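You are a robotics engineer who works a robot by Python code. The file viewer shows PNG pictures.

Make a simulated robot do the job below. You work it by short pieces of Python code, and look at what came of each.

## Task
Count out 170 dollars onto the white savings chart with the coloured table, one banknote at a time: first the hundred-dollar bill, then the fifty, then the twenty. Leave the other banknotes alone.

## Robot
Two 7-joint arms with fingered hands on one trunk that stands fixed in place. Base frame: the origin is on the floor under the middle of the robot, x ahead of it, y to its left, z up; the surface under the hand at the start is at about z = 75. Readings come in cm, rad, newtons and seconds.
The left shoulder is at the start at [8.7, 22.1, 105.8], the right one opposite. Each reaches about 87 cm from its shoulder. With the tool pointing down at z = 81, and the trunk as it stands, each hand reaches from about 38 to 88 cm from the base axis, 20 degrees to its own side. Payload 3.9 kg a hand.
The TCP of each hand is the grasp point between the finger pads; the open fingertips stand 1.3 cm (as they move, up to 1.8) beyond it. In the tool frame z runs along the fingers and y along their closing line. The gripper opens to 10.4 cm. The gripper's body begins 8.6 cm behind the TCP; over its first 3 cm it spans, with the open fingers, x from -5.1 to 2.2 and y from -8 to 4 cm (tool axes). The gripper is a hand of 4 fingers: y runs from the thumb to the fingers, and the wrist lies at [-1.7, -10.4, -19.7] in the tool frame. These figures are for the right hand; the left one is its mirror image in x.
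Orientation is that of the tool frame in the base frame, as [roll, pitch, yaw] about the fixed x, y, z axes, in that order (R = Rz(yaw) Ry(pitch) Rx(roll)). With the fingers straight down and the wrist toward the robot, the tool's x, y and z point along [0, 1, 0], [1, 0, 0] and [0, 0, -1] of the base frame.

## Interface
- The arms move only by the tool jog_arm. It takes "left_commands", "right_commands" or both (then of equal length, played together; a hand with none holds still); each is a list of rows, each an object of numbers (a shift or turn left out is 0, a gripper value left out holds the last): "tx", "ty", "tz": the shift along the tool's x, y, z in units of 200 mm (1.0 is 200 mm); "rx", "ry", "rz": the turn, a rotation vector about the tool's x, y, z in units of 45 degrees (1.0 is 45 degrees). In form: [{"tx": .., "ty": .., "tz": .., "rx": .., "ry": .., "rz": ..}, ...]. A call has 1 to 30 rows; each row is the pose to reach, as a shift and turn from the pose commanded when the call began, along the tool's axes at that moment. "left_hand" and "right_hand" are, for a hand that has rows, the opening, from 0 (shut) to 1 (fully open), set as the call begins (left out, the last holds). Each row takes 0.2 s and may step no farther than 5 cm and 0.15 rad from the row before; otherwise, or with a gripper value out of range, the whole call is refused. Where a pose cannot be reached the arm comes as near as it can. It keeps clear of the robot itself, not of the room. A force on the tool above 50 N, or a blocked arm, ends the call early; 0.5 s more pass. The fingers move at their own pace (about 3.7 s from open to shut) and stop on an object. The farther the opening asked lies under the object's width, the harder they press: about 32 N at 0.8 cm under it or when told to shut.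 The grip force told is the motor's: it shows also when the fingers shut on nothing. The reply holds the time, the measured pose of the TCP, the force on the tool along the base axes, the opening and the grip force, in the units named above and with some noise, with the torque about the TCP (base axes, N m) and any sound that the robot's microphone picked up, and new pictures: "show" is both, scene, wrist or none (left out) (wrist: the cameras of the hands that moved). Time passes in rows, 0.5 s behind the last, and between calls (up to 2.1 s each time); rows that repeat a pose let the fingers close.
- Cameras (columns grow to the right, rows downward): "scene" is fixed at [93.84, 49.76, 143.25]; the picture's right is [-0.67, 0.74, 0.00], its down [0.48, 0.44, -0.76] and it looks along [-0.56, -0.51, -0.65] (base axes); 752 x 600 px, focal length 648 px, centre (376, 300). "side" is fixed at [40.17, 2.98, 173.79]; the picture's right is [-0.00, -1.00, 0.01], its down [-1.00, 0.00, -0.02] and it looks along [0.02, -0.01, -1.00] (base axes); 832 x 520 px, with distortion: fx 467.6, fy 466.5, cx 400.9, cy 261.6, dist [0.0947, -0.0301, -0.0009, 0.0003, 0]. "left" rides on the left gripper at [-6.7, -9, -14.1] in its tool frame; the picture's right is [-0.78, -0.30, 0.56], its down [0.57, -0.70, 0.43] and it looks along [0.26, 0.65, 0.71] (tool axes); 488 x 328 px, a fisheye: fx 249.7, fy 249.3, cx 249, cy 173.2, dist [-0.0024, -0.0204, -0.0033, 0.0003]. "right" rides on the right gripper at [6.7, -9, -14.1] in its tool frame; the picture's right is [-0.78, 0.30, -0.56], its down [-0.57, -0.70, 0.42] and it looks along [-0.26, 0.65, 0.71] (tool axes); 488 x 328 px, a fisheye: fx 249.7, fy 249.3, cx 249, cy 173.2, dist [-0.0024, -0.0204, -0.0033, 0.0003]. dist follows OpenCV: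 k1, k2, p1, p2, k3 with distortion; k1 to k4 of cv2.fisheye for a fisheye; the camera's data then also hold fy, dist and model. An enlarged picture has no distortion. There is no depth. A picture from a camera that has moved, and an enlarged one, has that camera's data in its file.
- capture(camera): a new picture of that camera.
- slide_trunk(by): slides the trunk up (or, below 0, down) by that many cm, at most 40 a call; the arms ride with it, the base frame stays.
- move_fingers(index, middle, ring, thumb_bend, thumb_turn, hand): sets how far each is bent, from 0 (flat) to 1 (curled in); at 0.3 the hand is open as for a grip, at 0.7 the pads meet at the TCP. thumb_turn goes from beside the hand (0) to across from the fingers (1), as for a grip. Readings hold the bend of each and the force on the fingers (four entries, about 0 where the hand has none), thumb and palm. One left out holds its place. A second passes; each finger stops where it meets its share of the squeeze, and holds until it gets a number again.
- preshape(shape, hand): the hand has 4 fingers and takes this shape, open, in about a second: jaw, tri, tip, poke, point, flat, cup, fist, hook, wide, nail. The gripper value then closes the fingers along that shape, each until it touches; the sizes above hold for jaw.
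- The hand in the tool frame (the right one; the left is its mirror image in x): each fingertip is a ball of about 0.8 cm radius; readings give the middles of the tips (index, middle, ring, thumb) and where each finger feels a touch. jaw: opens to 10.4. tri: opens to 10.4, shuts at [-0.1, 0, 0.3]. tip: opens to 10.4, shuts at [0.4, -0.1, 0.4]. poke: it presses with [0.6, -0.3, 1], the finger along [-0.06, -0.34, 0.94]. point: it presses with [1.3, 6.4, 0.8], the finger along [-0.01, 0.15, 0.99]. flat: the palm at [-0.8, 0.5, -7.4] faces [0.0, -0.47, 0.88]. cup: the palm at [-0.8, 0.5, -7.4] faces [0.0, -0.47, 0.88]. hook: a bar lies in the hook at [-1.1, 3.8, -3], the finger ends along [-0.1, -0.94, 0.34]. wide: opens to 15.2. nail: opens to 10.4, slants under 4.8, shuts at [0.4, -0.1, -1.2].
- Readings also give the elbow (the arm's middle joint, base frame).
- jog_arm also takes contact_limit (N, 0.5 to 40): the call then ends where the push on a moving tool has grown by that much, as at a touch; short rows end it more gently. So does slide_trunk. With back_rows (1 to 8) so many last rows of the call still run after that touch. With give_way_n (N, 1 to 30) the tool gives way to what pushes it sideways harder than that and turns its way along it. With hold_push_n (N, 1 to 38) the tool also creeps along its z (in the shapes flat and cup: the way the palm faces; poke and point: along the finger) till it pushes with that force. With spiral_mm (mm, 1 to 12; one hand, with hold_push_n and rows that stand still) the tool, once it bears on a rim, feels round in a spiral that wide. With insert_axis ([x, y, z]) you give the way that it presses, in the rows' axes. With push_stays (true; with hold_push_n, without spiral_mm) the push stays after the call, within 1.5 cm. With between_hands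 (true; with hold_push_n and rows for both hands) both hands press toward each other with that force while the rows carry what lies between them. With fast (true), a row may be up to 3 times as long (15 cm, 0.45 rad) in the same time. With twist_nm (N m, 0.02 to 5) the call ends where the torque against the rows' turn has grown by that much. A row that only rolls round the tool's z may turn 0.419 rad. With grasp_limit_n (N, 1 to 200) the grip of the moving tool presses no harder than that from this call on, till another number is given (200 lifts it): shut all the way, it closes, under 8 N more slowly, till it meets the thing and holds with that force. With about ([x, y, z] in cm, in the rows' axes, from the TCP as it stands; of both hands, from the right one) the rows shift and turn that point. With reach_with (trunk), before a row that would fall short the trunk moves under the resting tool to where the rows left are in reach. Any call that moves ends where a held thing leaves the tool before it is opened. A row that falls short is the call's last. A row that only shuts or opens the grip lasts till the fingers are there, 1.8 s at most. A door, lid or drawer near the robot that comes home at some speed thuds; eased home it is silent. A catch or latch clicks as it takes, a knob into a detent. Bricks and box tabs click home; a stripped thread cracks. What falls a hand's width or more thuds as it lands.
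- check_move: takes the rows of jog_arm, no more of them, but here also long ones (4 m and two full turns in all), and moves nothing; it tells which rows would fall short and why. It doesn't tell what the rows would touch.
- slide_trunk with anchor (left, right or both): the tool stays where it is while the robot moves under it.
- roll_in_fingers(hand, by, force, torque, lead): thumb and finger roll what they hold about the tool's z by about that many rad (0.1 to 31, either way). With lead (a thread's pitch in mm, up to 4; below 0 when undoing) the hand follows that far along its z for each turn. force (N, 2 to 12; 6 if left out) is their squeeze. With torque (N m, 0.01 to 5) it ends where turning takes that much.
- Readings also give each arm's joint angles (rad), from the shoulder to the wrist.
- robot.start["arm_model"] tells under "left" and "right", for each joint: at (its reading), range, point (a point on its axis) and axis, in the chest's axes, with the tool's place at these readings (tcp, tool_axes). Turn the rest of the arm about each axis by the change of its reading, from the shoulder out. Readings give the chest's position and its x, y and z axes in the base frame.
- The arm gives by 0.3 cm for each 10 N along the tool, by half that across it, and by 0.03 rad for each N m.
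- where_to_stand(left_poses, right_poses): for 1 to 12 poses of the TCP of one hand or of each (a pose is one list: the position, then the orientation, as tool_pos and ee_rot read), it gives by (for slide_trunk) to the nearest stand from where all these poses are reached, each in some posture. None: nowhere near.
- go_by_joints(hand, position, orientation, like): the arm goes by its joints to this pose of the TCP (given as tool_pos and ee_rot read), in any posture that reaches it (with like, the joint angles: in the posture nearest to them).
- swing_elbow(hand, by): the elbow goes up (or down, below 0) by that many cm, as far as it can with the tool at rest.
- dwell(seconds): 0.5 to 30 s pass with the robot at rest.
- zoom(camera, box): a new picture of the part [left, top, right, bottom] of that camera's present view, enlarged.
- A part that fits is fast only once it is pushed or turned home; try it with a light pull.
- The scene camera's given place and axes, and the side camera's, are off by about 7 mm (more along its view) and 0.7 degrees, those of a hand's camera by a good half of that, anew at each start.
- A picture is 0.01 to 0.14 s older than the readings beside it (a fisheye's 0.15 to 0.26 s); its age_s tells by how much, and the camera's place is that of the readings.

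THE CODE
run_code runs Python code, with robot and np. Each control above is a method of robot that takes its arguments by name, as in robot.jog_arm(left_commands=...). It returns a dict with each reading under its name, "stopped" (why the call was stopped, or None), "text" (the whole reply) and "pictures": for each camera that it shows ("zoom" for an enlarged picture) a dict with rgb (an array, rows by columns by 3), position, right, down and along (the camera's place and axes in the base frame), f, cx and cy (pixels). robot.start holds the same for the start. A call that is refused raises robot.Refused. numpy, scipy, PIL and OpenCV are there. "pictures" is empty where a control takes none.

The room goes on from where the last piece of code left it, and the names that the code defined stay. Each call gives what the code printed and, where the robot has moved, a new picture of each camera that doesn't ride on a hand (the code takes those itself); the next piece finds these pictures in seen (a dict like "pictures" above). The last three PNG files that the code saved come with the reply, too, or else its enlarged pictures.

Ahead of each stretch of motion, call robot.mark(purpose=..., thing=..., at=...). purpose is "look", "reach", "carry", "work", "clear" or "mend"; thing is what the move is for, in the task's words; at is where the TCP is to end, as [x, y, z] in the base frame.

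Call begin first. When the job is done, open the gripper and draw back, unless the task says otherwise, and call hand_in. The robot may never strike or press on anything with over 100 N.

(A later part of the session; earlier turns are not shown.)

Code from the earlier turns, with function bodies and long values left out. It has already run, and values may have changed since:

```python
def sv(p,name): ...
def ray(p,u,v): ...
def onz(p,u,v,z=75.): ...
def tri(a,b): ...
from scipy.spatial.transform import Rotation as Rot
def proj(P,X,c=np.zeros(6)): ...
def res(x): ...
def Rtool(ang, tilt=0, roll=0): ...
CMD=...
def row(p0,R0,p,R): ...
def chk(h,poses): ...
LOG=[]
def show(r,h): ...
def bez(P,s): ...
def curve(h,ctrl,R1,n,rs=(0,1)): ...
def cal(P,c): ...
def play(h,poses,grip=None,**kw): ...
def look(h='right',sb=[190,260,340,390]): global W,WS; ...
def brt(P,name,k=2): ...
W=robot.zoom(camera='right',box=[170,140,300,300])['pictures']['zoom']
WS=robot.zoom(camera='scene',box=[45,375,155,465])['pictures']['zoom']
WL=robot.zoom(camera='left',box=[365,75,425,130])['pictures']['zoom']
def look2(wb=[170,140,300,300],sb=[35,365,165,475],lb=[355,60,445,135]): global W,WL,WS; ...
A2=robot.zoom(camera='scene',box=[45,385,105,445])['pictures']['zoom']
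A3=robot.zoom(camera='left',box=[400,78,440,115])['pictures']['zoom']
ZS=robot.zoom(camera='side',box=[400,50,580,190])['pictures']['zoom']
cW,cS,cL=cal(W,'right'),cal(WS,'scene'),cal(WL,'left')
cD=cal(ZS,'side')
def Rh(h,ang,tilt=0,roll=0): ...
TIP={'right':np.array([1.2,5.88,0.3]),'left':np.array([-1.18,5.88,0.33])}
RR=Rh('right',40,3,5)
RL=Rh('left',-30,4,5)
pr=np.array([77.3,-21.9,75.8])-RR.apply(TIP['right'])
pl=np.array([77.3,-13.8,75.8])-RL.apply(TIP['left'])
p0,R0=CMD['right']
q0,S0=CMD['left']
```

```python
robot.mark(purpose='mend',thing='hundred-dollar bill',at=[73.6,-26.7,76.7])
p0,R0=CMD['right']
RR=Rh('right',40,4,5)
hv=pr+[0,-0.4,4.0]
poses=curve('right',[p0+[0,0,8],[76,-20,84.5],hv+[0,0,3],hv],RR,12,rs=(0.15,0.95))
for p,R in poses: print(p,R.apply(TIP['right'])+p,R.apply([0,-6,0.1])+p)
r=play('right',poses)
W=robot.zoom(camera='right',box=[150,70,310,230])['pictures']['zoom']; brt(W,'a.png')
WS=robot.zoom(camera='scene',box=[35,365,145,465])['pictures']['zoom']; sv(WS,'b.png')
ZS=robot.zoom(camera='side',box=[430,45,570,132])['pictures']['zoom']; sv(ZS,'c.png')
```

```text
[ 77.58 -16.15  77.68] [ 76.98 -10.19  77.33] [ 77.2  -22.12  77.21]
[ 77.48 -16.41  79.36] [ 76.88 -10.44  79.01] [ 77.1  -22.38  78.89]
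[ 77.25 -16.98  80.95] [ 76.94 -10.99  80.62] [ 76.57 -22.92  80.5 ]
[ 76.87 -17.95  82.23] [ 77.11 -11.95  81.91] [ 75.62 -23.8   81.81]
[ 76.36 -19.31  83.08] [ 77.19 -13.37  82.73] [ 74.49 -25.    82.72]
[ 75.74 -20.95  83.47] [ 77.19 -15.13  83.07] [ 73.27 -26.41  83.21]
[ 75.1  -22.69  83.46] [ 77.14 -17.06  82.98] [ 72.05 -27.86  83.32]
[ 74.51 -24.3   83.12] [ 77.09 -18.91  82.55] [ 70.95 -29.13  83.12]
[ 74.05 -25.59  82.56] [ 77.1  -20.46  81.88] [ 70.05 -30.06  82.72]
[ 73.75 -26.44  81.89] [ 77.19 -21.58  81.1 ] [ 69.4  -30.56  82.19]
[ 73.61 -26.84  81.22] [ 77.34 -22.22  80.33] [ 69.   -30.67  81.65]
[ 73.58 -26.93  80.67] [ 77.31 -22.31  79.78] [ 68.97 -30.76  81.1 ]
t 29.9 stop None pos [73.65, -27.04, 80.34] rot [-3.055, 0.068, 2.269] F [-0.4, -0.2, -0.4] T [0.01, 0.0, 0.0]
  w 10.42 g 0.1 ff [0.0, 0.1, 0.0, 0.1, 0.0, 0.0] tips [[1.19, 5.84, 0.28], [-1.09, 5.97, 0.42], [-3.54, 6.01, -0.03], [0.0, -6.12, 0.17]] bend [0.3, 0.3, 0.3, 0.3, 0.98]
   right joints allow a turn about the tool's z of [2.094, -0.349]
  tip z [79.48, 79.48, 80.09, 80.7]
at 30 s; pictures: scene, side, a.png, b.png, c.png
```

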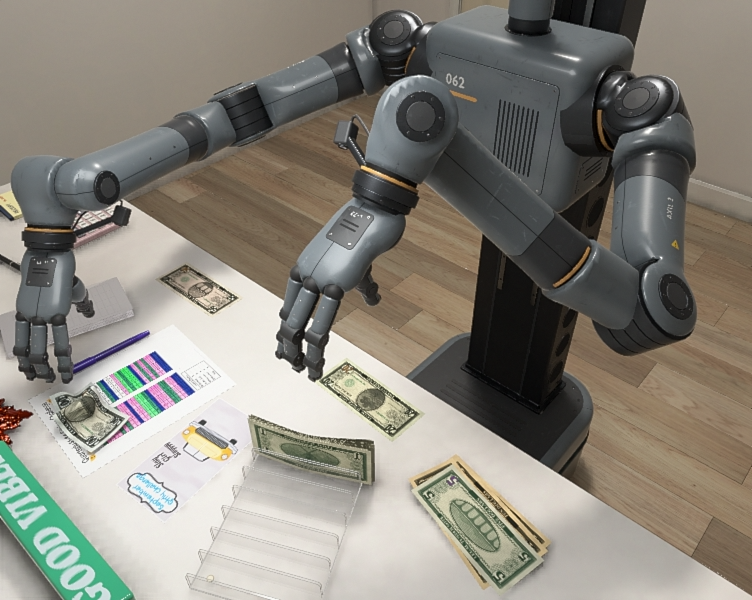

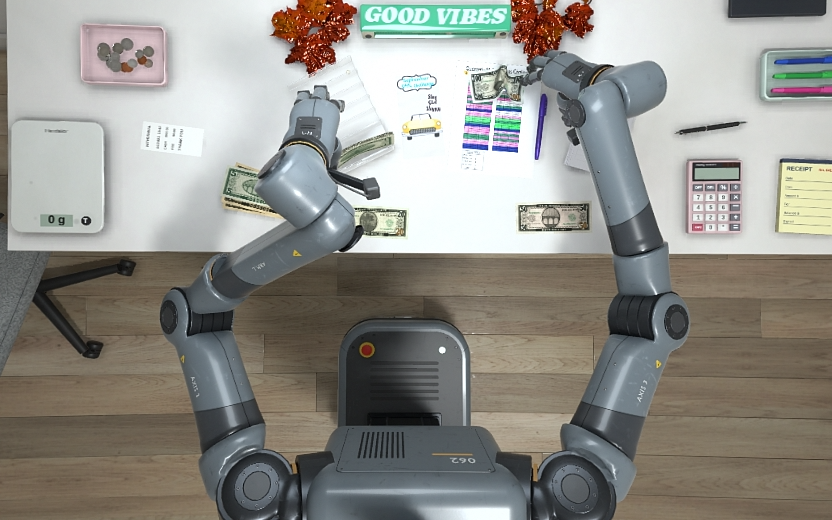

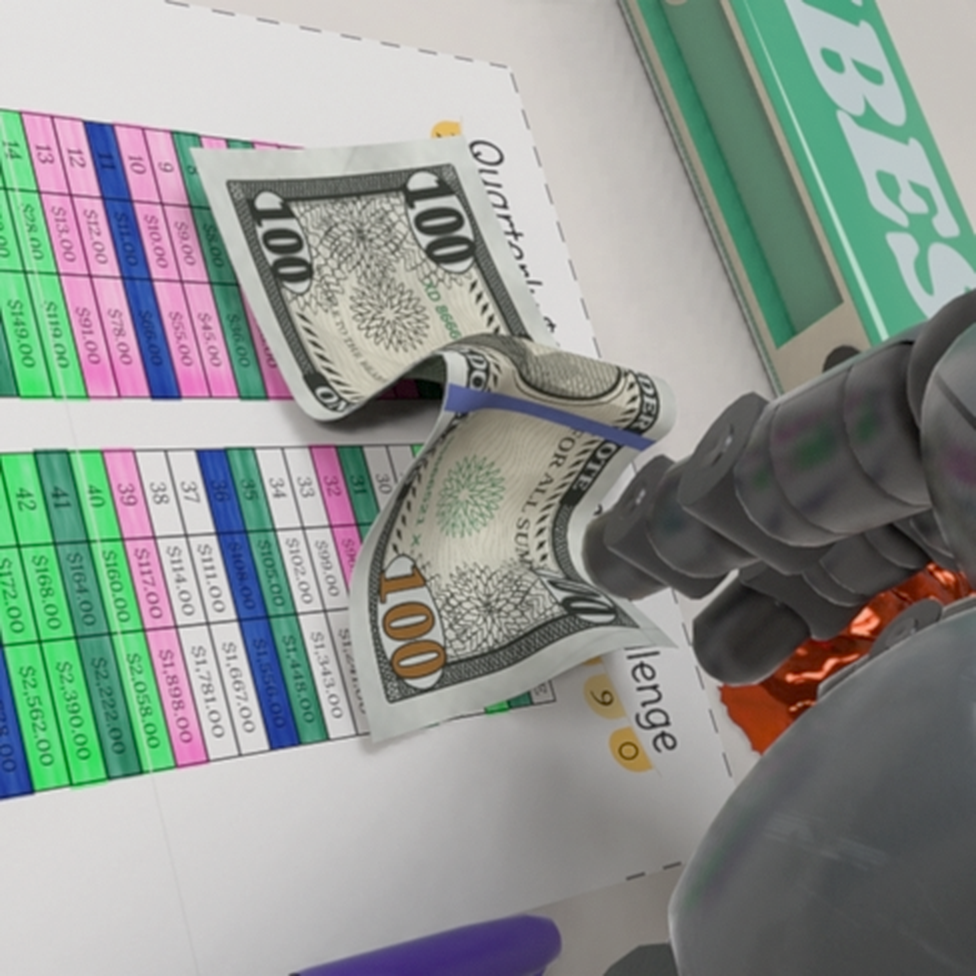

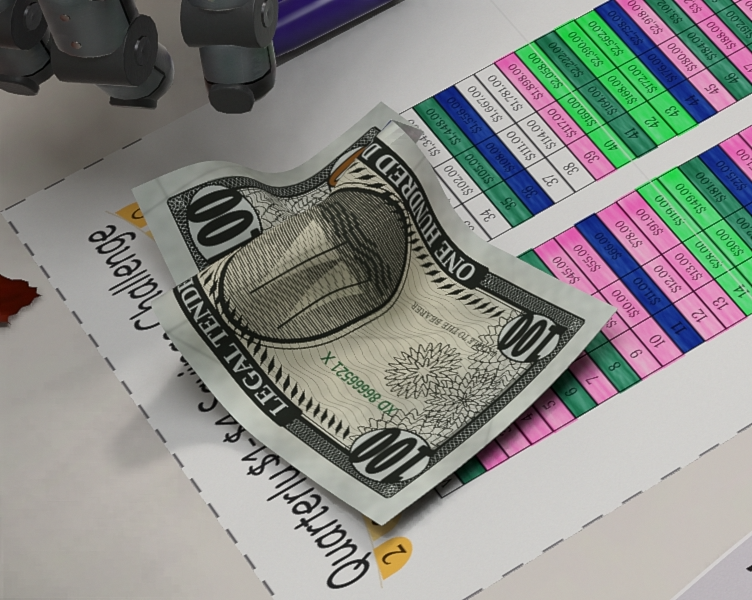

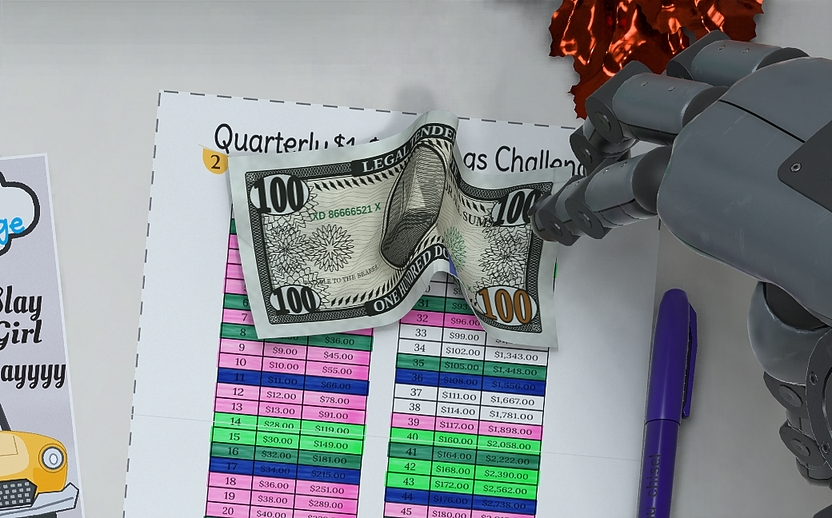

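```python
cW,cS,cD=cal(W,'right'),cal(WS,'scene'),cal(ZS,'side')
print('right ros',onz(cW,246,302,75.1),tri(ray(cW,246,302),ray(cD,502,255)))
print('left ros',tri(ray(cW,180,116),ray(cS,462,395)),tri(ray(cW,195,157),ray(cS,424,369)))
print('NR',onz(cW,186,373,75.05),onz(cD,557,347,75.05),onz(cS,383,102,75.05))
def play2(PR,PL,**kw):
    a={}
    for h,P in(('right',PR),('left',PL)):
        p0,R0=CMD[h]; a[h+'_commands']=[row(p0,R0,p,R) for p,R in P]
    r=robot.jog_arm(**a,**kw); LOG.append(r)
    for h,P in(('right',PR),('left',PL)):
        CMD[h]=(np.array(P[-1][0],float),P[-1][1]) if not r['stopped'] else (np.array(r[h+'_tool_pos'],float),Rot.from_euler('xyz',r[h+'_ee_rot']))
        show(r,h); R=Rot.from_euler('xyz',r[h+'_ee_rot']); print('  tips',[R.apply(t)+r[h+'_tool_pos'] for t in r[h+'_fingertips']])
    return r
RR=Rh('right',40,6,4.5); RL=Rh('left',-30,6,4)
pr=np.array([77.5,-22.2,75.8])-RR.apply(TIP['right']); pl=np.array([77.4,-13.6,75.8])-RL.apply(TIP['left'])
PR=curve('right',[pr+[0,0,1.3]],RR,14)
PL=curve('left',[[69,-4,97],pl+[0,1,9],pl+[0,0,2.5]],RL,14)
p0,R0=CMD['right']; q0,S0=CMD['left']
print(robot.check_move(right_commands=[row(p0,R0,*a) for a in PR],left_commands=[row(q0,S0,*a) for a in PL])['text'])
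robot.mark(purpose='mend',thing='hundred-dollar bill',at=[float(v) for v in pl])
r=play2(PR,PL)
def look3():
    global W,WS,WL
    W=robot.zoom(camera='right',box=[150,50,320,220])['pictures']['zoom']; brt(W,'a.png')
    WS=robot.zoom(camera='scene',box=[25,355,165,475])['pictures']['zoom']; sv(WS,'b.png')
    WL=robot.zoom(camera='left',box=[178,50,348,220])['pictures']['zoom']; brt(WL,'c.png')
look3()
```

```text
right ros [ 77.62 -21.57  75.1 ] (array([ 77.98, -21.47,  74.65]), np.float64(0.042821563242725055))
left ros (array([ 77.65, -14.  ,  75.26]), np.float64(0.1765620664047781)) (array([ 77.81, -15.59,  75.  ]), np.float64(0.08407170428497121))
NR [ 74.3  -23.52  75.05] [ 74.65 -23.32  75.05] [ 74.27 -23.76  75.05]
every row is in reach
left fingertips at the last pose, as now bent (base frame): [[77.3, -13.6, 78.2], [78.6, -11.6, 78.4], [79.8, -9.6, 79.0], [67.6, -6.7, 79.4]]
right fingertips at the last pose, as now bent (base frame): [[77.5, -22.2, 76.9], [79.1, -23.9, 77.0], [80.6, -25.7, 77.7], [69.1, -30.7, 78.2]]
t 33.2 stop None pos [73.75, -26.69, 77.77] rot [-3.064, 0.103, 2.271] F [0.3, -0.1, 0.7] T [-0.03, 0.01, -0.03]
  w 10.42 g 0.0 ff [0.0, 0.0, 0.0, 0.1, 0.1, 0.0] tips [[1.19, 5.84, 0.28], [-1.09, 5.97, 0.42], [-3.54, 6.01, -0.03], [0.0, -6.12, 0.17]] bend [0.3, 0.3, 0.3, 0.3, 0.98]
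   right joints allow a turn about the tool's z of [1.047, -0.349]
  tips [array([ 77.47, -22.1 ,  76.92]), array([ 79.03, -23.77,  77.01]), array([ 80.63, -25.55,  77.7 ]), array([ 69.05, -30.61,  78.07])]
t 33.2 stop None pos [72.78, -9.61, 79.02] rot [-3.069, -0.102, 1.047] F [-0.3, -0.5, -0.8] T [0.02, 0.01, 0.0]
  w 10.35 g 0.1 ff [0.1, 0.0, 0.0, 0.0, 0.1, 0.0] tips [[-1.18, 5.88, 0.33], [1.05, 6.03, 0.44], [3.52, 6.02, 0.01], [-0.02, -6.04, 0.11]] bend [0.3, 0.3, 0.3, 0.3, 0.98]
   left joints allow a turn about the tool's z of [0.349, -0.698]
  tips [array([ 77.29, -13.48,  78.15]), array([ 78.53, -11.62,  78.26]), array([79.75, -9.54, 78.93]), array([67.53, -6.64, 79.34])]
at 33 s; pictures: scene, side, a.png, b.png, c.png
```

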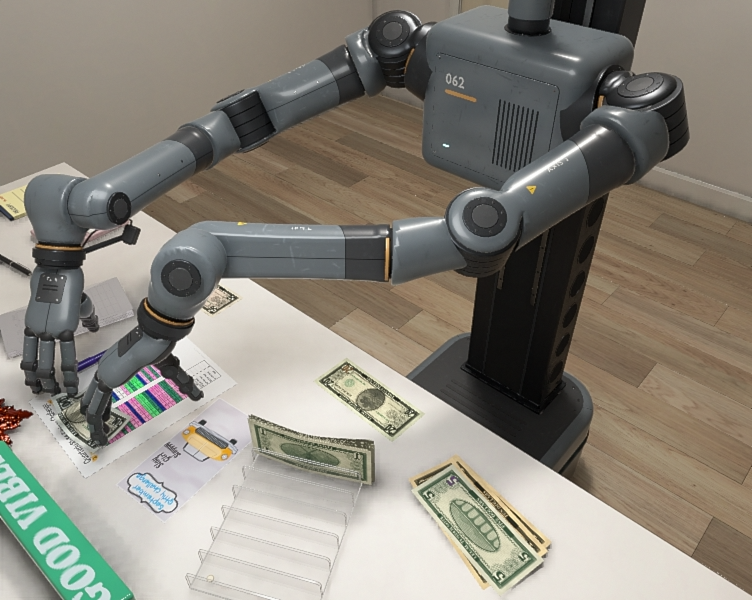

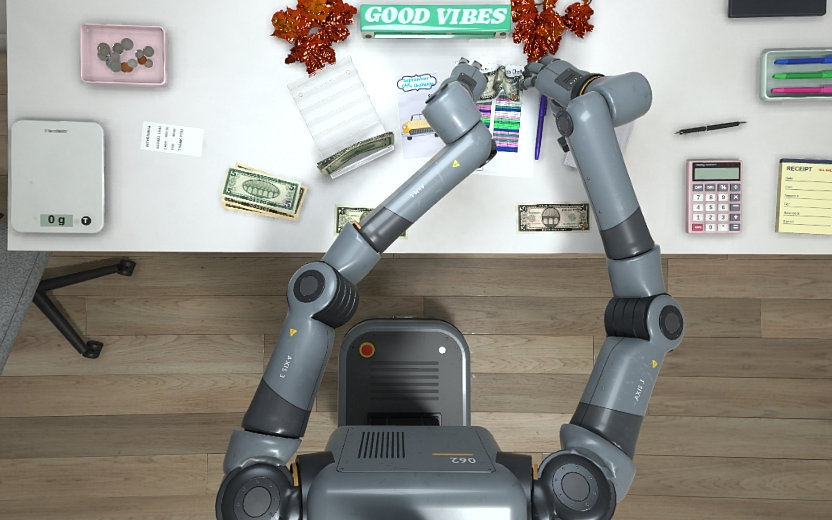

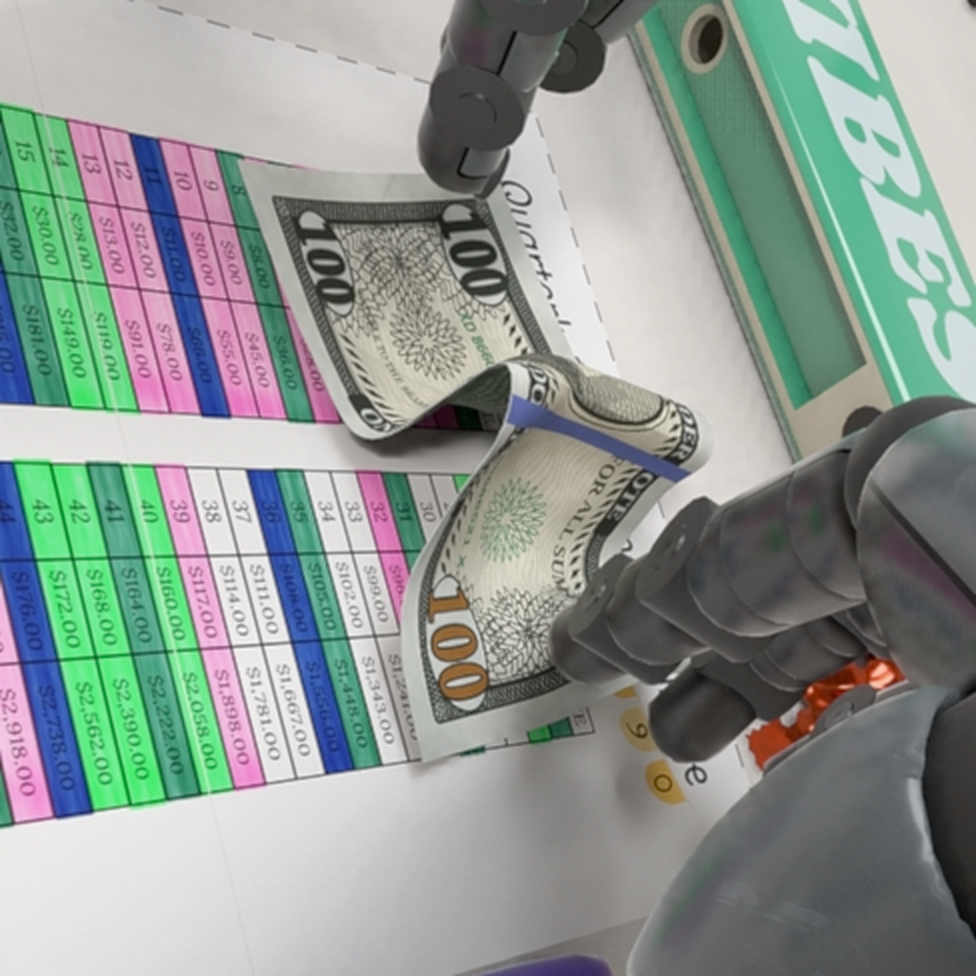

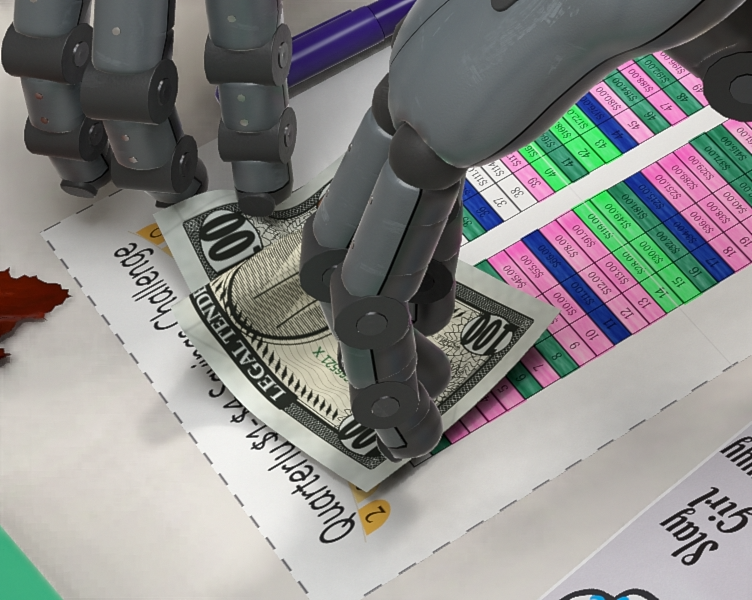

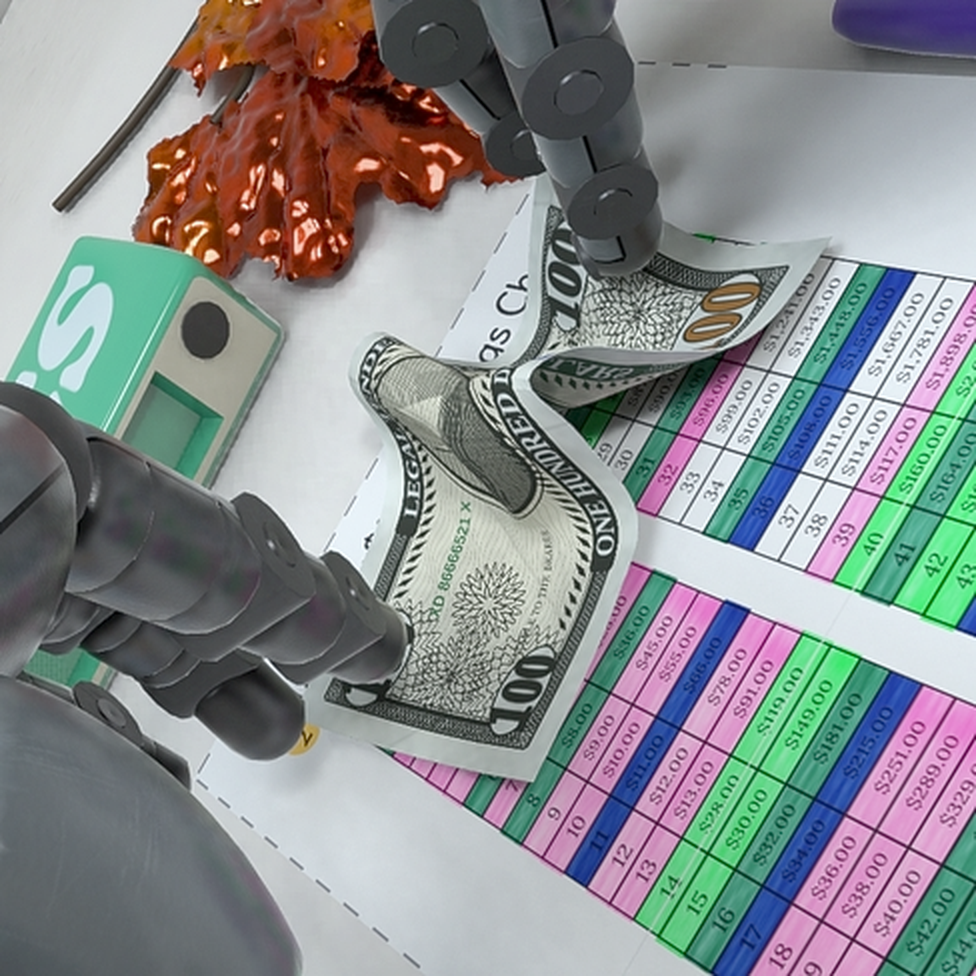

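```python
pr=np.array([77.65,-22.0,75.8])-RR.apply(TIP['right']); pl=np.array([77.75,-14.1,75.8])-RL.apply(TIP['left'])
r=play2(curve('right',[pr+[0,0,0.3]],RR,4),curve('left',[pl+[0,0,0.35]],RL,4))
r=play('right',[CMD['right']]*4,hold_push_n=9,push_stays=True)
r=play('left',[CMD['left']]*4,hold_push_n=2.5)
look3()
```

```text
t 34.2 stop None pos [74.0, -26.67, 76.93] rot [-3.066, 0.103, 2.269] F [0.7, 0.4, 0.2] T [0.01, 0.0, 0.0]
  w 10.42 g 0.0 ff [0.1, 0.0, 0.1, 0.1, 0.0, 0.0] tips [[1.19, 5.84, 0.28], [-1.09, 5.97, 0.42], [-3.54, 6.01, -0.03], [0.0, -6.12, 0.17]] bend [0.3, 0.3, 0.3, 0.3, 0.98]
   right joints allow a turn about the tool's z of [1.047, -0.349]
  tips [array([ 77.73, -22.09,  76.09]), array([ 79.29, -23.76,  76.18]), array([ 80.88, -25.55,  76.87]), array([ 69.3 , -30.58,  77.22])]
t 34.2 stop None pos [73.11, -10.21, 77.01] rot [-3.066, -0.102, 1.048] F [0.4, -0.3, 0.1] T [0.01, -0.05, 0.0]
  w 10.35 g 0.1 ff [0.0, 0.1, 0.1, 0.0, 0.0, 0.1] tips [[-1.18, 5.88, 0.33], [1.05, 6.03, 0.44], [3.52, 6.02, 0.01], [-0.02, -6.04, 0.11]] bend [0.3, 0.3, 0.3, 0.3, 0.98]
   left joints allow a turn about the tool's z of [0.175, -0.524]
  tips [array([ 77.62, -14.07,  76.12]), array([ 78.86, -12.21,  76.23]), array([ 80.08, -10.13,  76.91]), array([67.86, -7.25, 77.35])]
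t 35.3 stop None pos [73.85, -26.62, 76.45] rot [-3.082, 0.106, 2.27] F [0.0, -0.8, 7.6] T [0.3, -0.36, -0.02]
  w 10.09 g 0.0 ff [0.1, 3.2, 0.1, 0.0, 0.0, 0.0] tips [[1.19, 5.9, 0.23], [-1.09, 5.97, 0.42], [-3.54, 6.01, -0.03], [0.02, -6.05, 0.12]] bend [0.3, 0.3, 0.3, 0.3, 0.98]
   right_mean force [-0.5, -0.52, 4.49]
   right_still pressing with 9
   right_touch [None, [-0.77, 6.27, 1.17], None, None]
   right joints allow a turn about the tool's z of [1.047, -0.349]
  centre of push (tool x,y) 0.02750142844474622 6.227536332872843
  tip z [75.75, 75.79, 76.5, 76.69]
t 36.6 stop None pos [73.12, -10.25, 76.7] rot [-3.069, -0.1, 1.048] F [-0.5, -0.2, -0.4] T [0.0, 0.0, -0.01]
  w 10.35 g 0.1 ff [0.1, 0.0, 0.0, 0.0, 0.1, 0.0] tips [[-1.18, 5.88, 0.33], [1.05, 6.03, 0.44], [3.52, 6.02, 0.01], [-0.02, -6.04, 0.11]] bend [0.3, 0.3, 0.3, 0.3, 0.98]
   left_mean force [0.22, -0.36, 0.39]
   left joints allow a turn about the tool's z of [0.175, -0.524]
  tip z [75.83, 75.93, 76.61, 77.02]
at 37 s; pictures: scene, side, a.png, b.png, c.png
```

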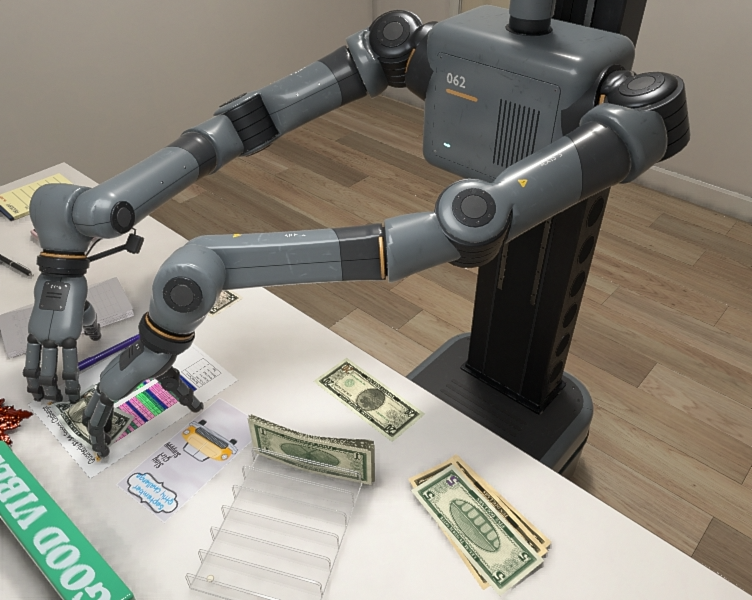

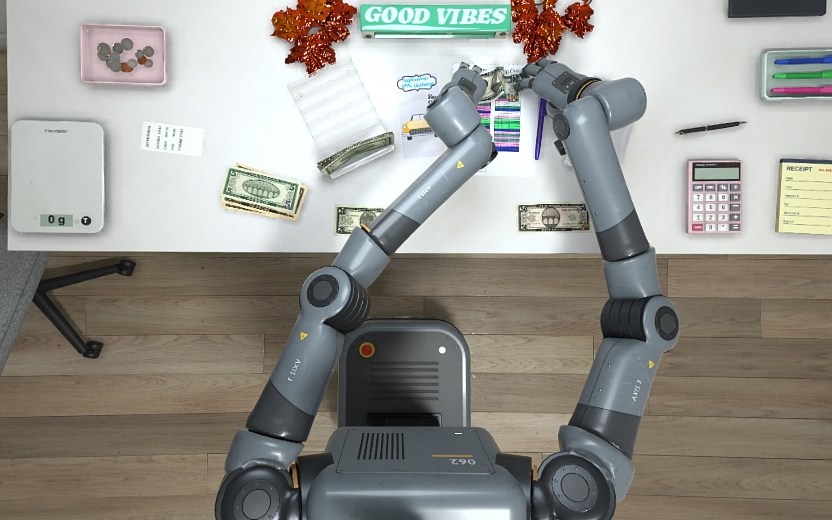

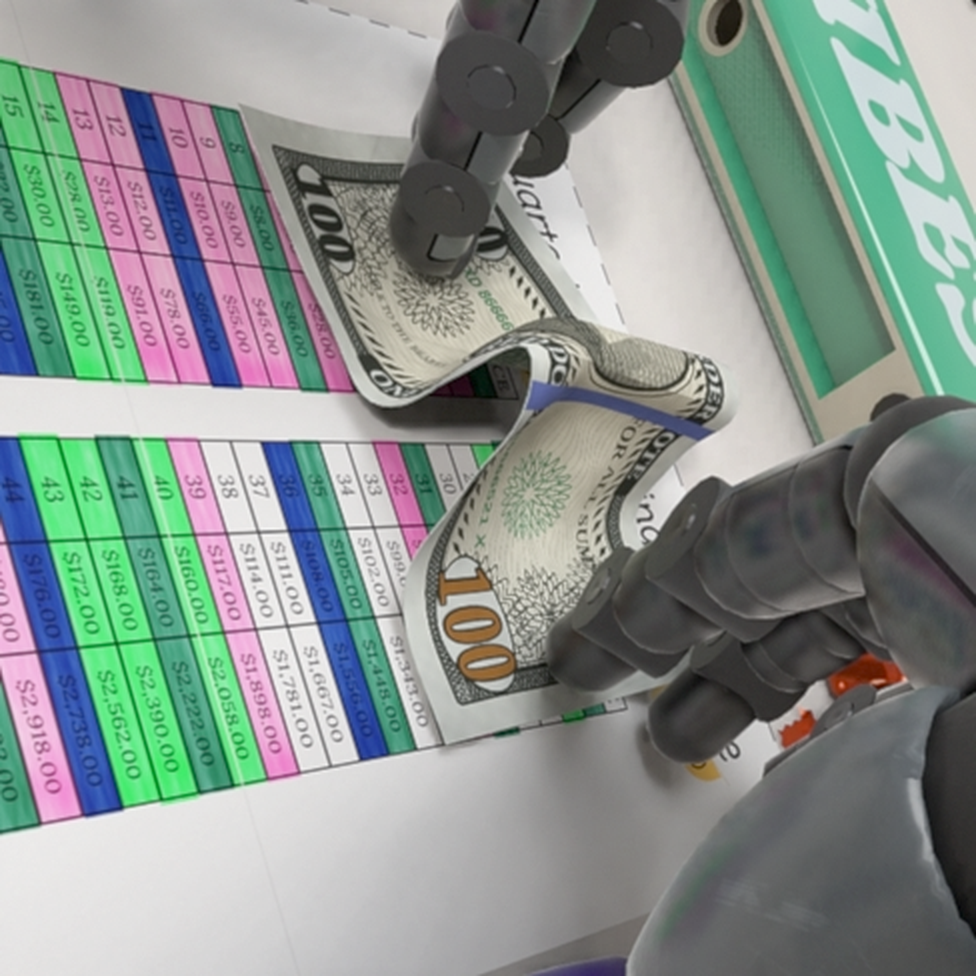

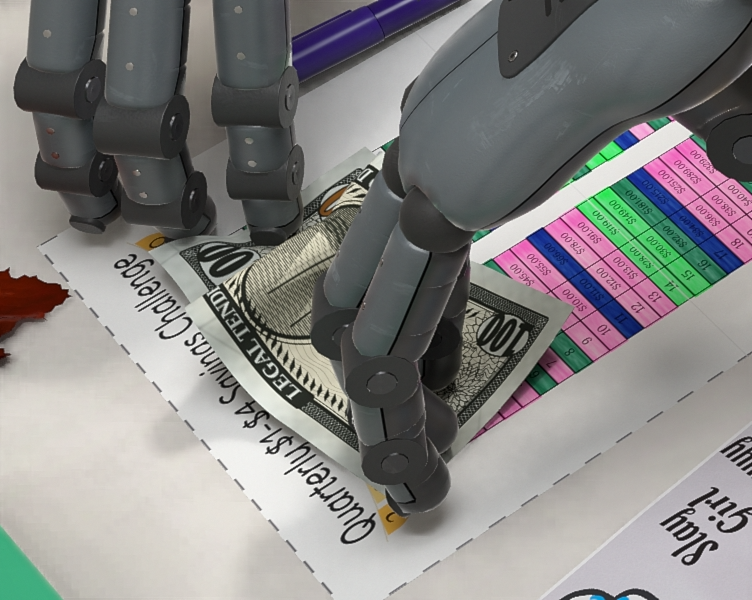

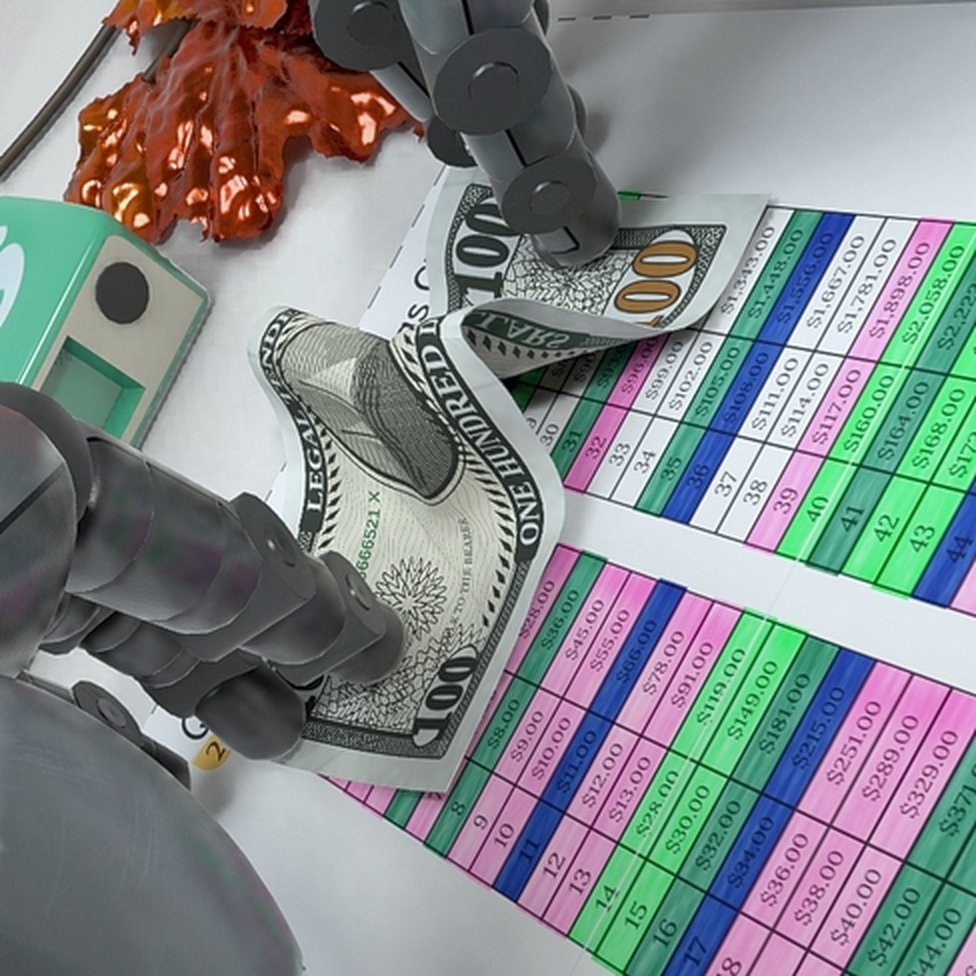

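```python
q0,S0=CMD['left']
robot.mark(purpose='mend',thing='hundred-dollar bill',at=[float(q0[0]),float(q0[1]+4.7),76.6])
ps=[(q0+[0,0,-0.08],S0)]*2+[(q0+[0.1*s,4.7*s,-0.08],S0) for s in (0.06,0.16,0.28,0.4,0.52,0.64,0.76,0.86,0.94,1.0)]
r=play('left',ps,hold_push_n=2.5)
show(r,'right')
look3()
```

```text
t 39.5 stop None pos [73.19, -5.44, 76.7] rot [-3.078, -0.103, 1.048] F [0.1, -0.8, 2.1] T [-0.06, -0.12, -0.04]
  w 10.33 g 0.1 ff [0.0, 2.0, 0.1, 0.0, 0.0, 0.1] tips [[-1.18, 5.88, 0.33], [1.13, 5.91, 0.35], [3.52, 6.02, 0.01], [-0.02, -6.04, 0.11]] bend [0.3, 0.3, 0.3, 0.3, 0.98]
   left_touch [None, [0.67, 6.19, 1.23], None, None]
   left joints allow a turn about the tool's z of [0.349, -0.873]
  centre of push (tool x,y) 0.43860748707152414 6.295206768372514
  tip z [75.88, 76.1, 76.67, 76.97]
t 39.5 stop None pos [74.09, -26.53, 76.61] rot [-3.089, 0.104, 2.266] F [1.9, 1.1, 8.7] T [0.4, -0.3, 0.01]
  w 9.97 g 0.0 ff [0.1, 0.0, 0.0, 0.0, 0.0, 0.0] tips [[1.18, 5.12, 0.4], [-1.1, 5.91, 0.27], [-3.54, 6.01, -0.03], [0.0, -6.1, 0.12]] bend [0.36, 0.3, 0.3, 0.29, 0.98]
   right_still pressing with 9
at 40 s; pictures: scene, side, a.png, b.png, c.png
```

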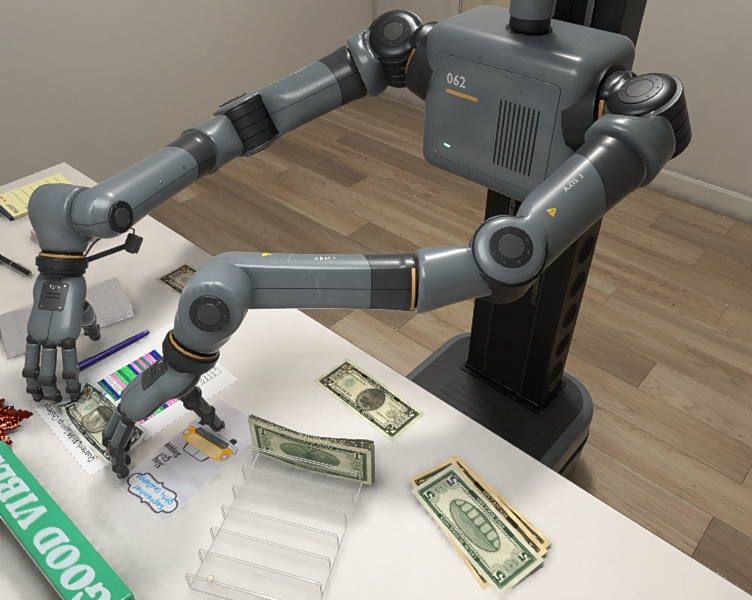

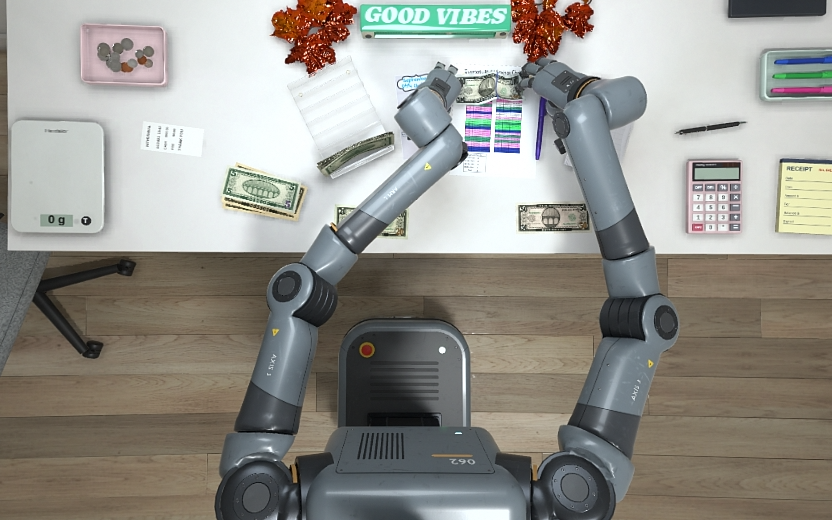

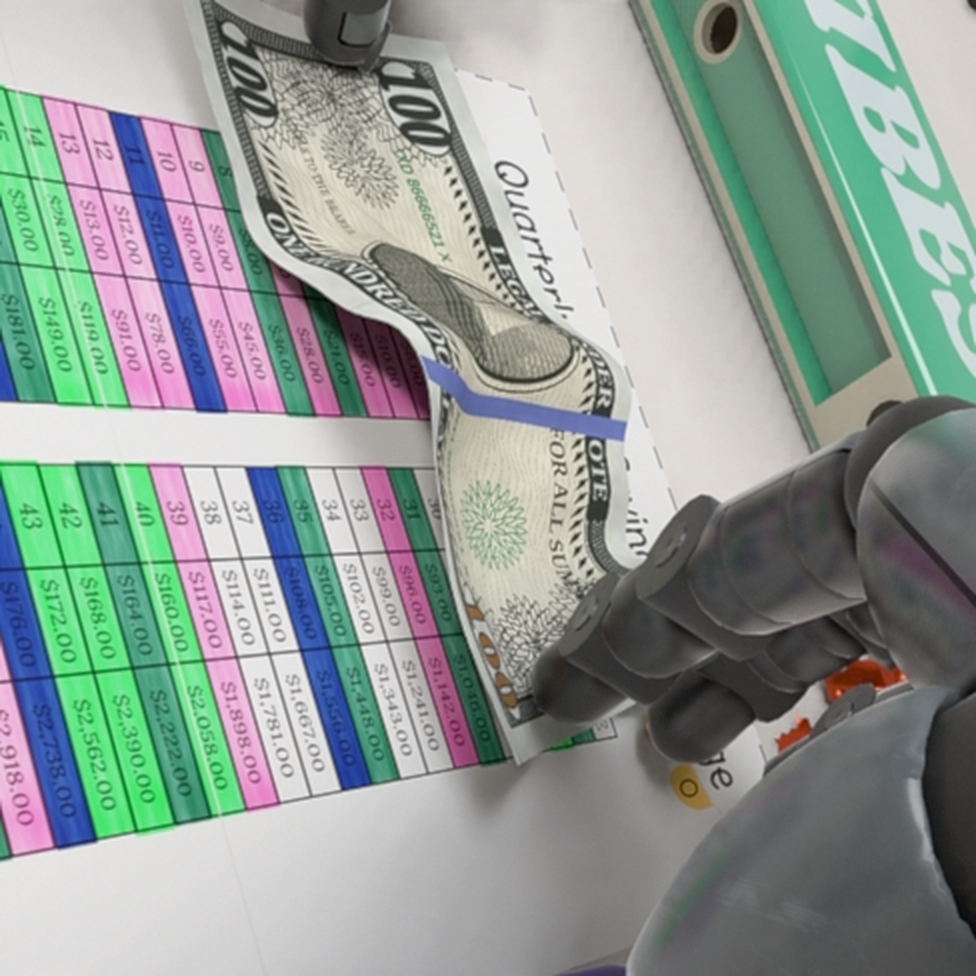

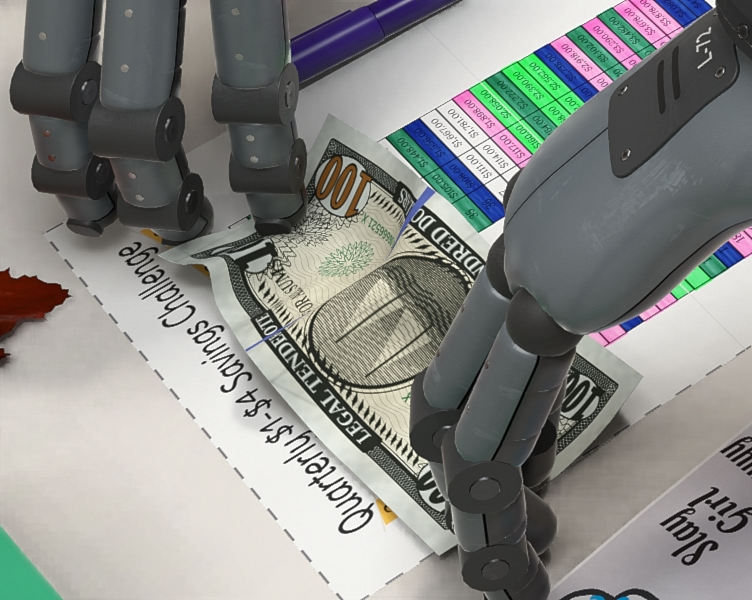

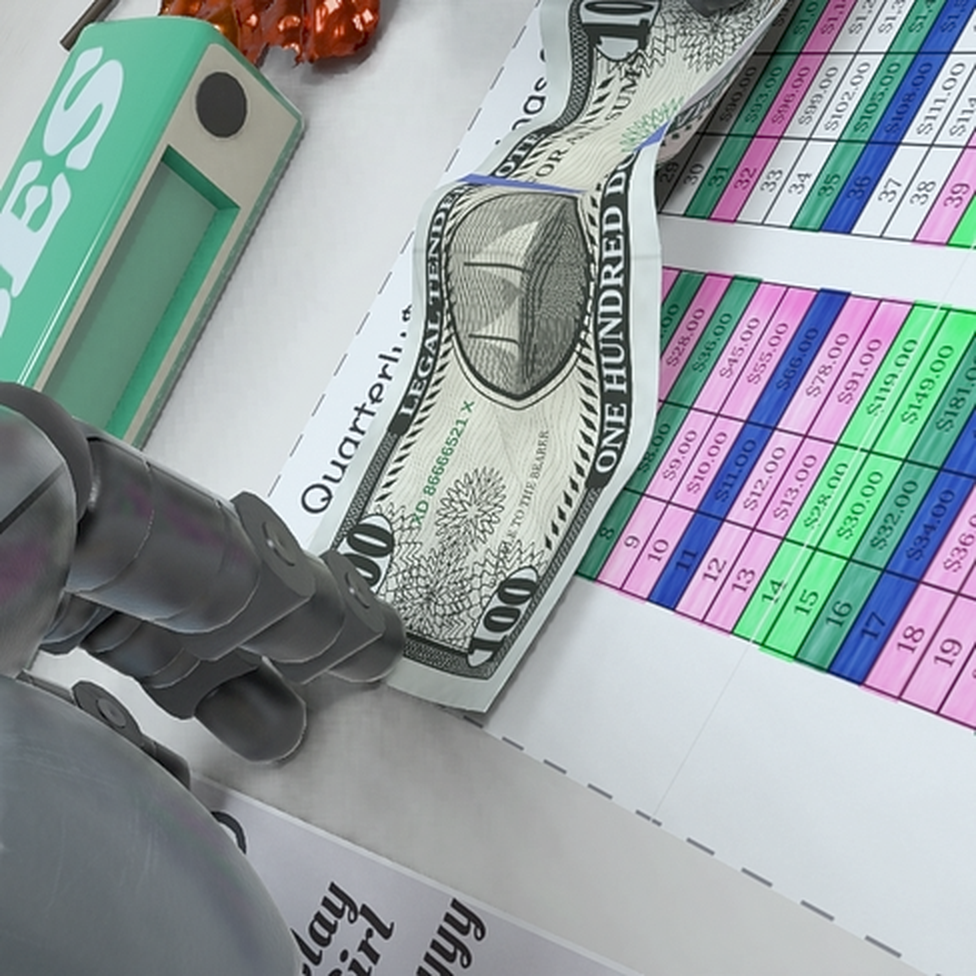

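```python
q0,S0=CMD['left']
robot.mark(purpose='clear',thing='hundred-dollar bill',at=[float(v) for v in q0+[0,0,4]])
r=play('left',curve('left',[q0+[0,0,4]],S0,4))
show(r,'right')
look3()
```

```text
t 41.5 stop None pos [73.21, -5.38, 80.39] rot [-3.071, -0.102, 1.049] F [0.7, -0.4, -0.4] T [-0.03, 0.0, -0.02]
  w 10.38 g 0.0 ff [0.0, 0.0, 0.1, 0.1, 0.0, 0.1] tips [[-1.18, 5.88, 0.33], [1.04, 6.04, 0.36], [3.52, 6.02, 0.01], [-0.02, -6.04, 0.11]] bend [0.3, 0.3, 0.3, 0.3, 0.98]
   left joints allow a turn about the tool's z of [0.524, -0.873]
  tip z [79.53, 79.71, 80.32, 80.7]
t 41.5 stop None pos [74.06, -26.58, 76.64] rot [-3.086, 0.105, 2.267] F [2.0, 1.3, 8.4] T [0.39, -0.29, -0.03]
  w 10.04 g 0.0 ff [2.0, 0.1, 0.1, 0.0, 0.0, 0.0] tips [[1.24, 5.17, 0.4], [-1.09, 6.02, 0.42], [-3.54, 6.01, -0.03], [0.0, -6.1, 0.12]] bend [0.36, 0.3, 0.3, 0.29, 0.98]
   right_still pressing with 9
   right_touch [[1.59, 5.7, 1.08], None, None, None]
at 42 s; pictures: scene, side, a.png, b.png, c.png
```

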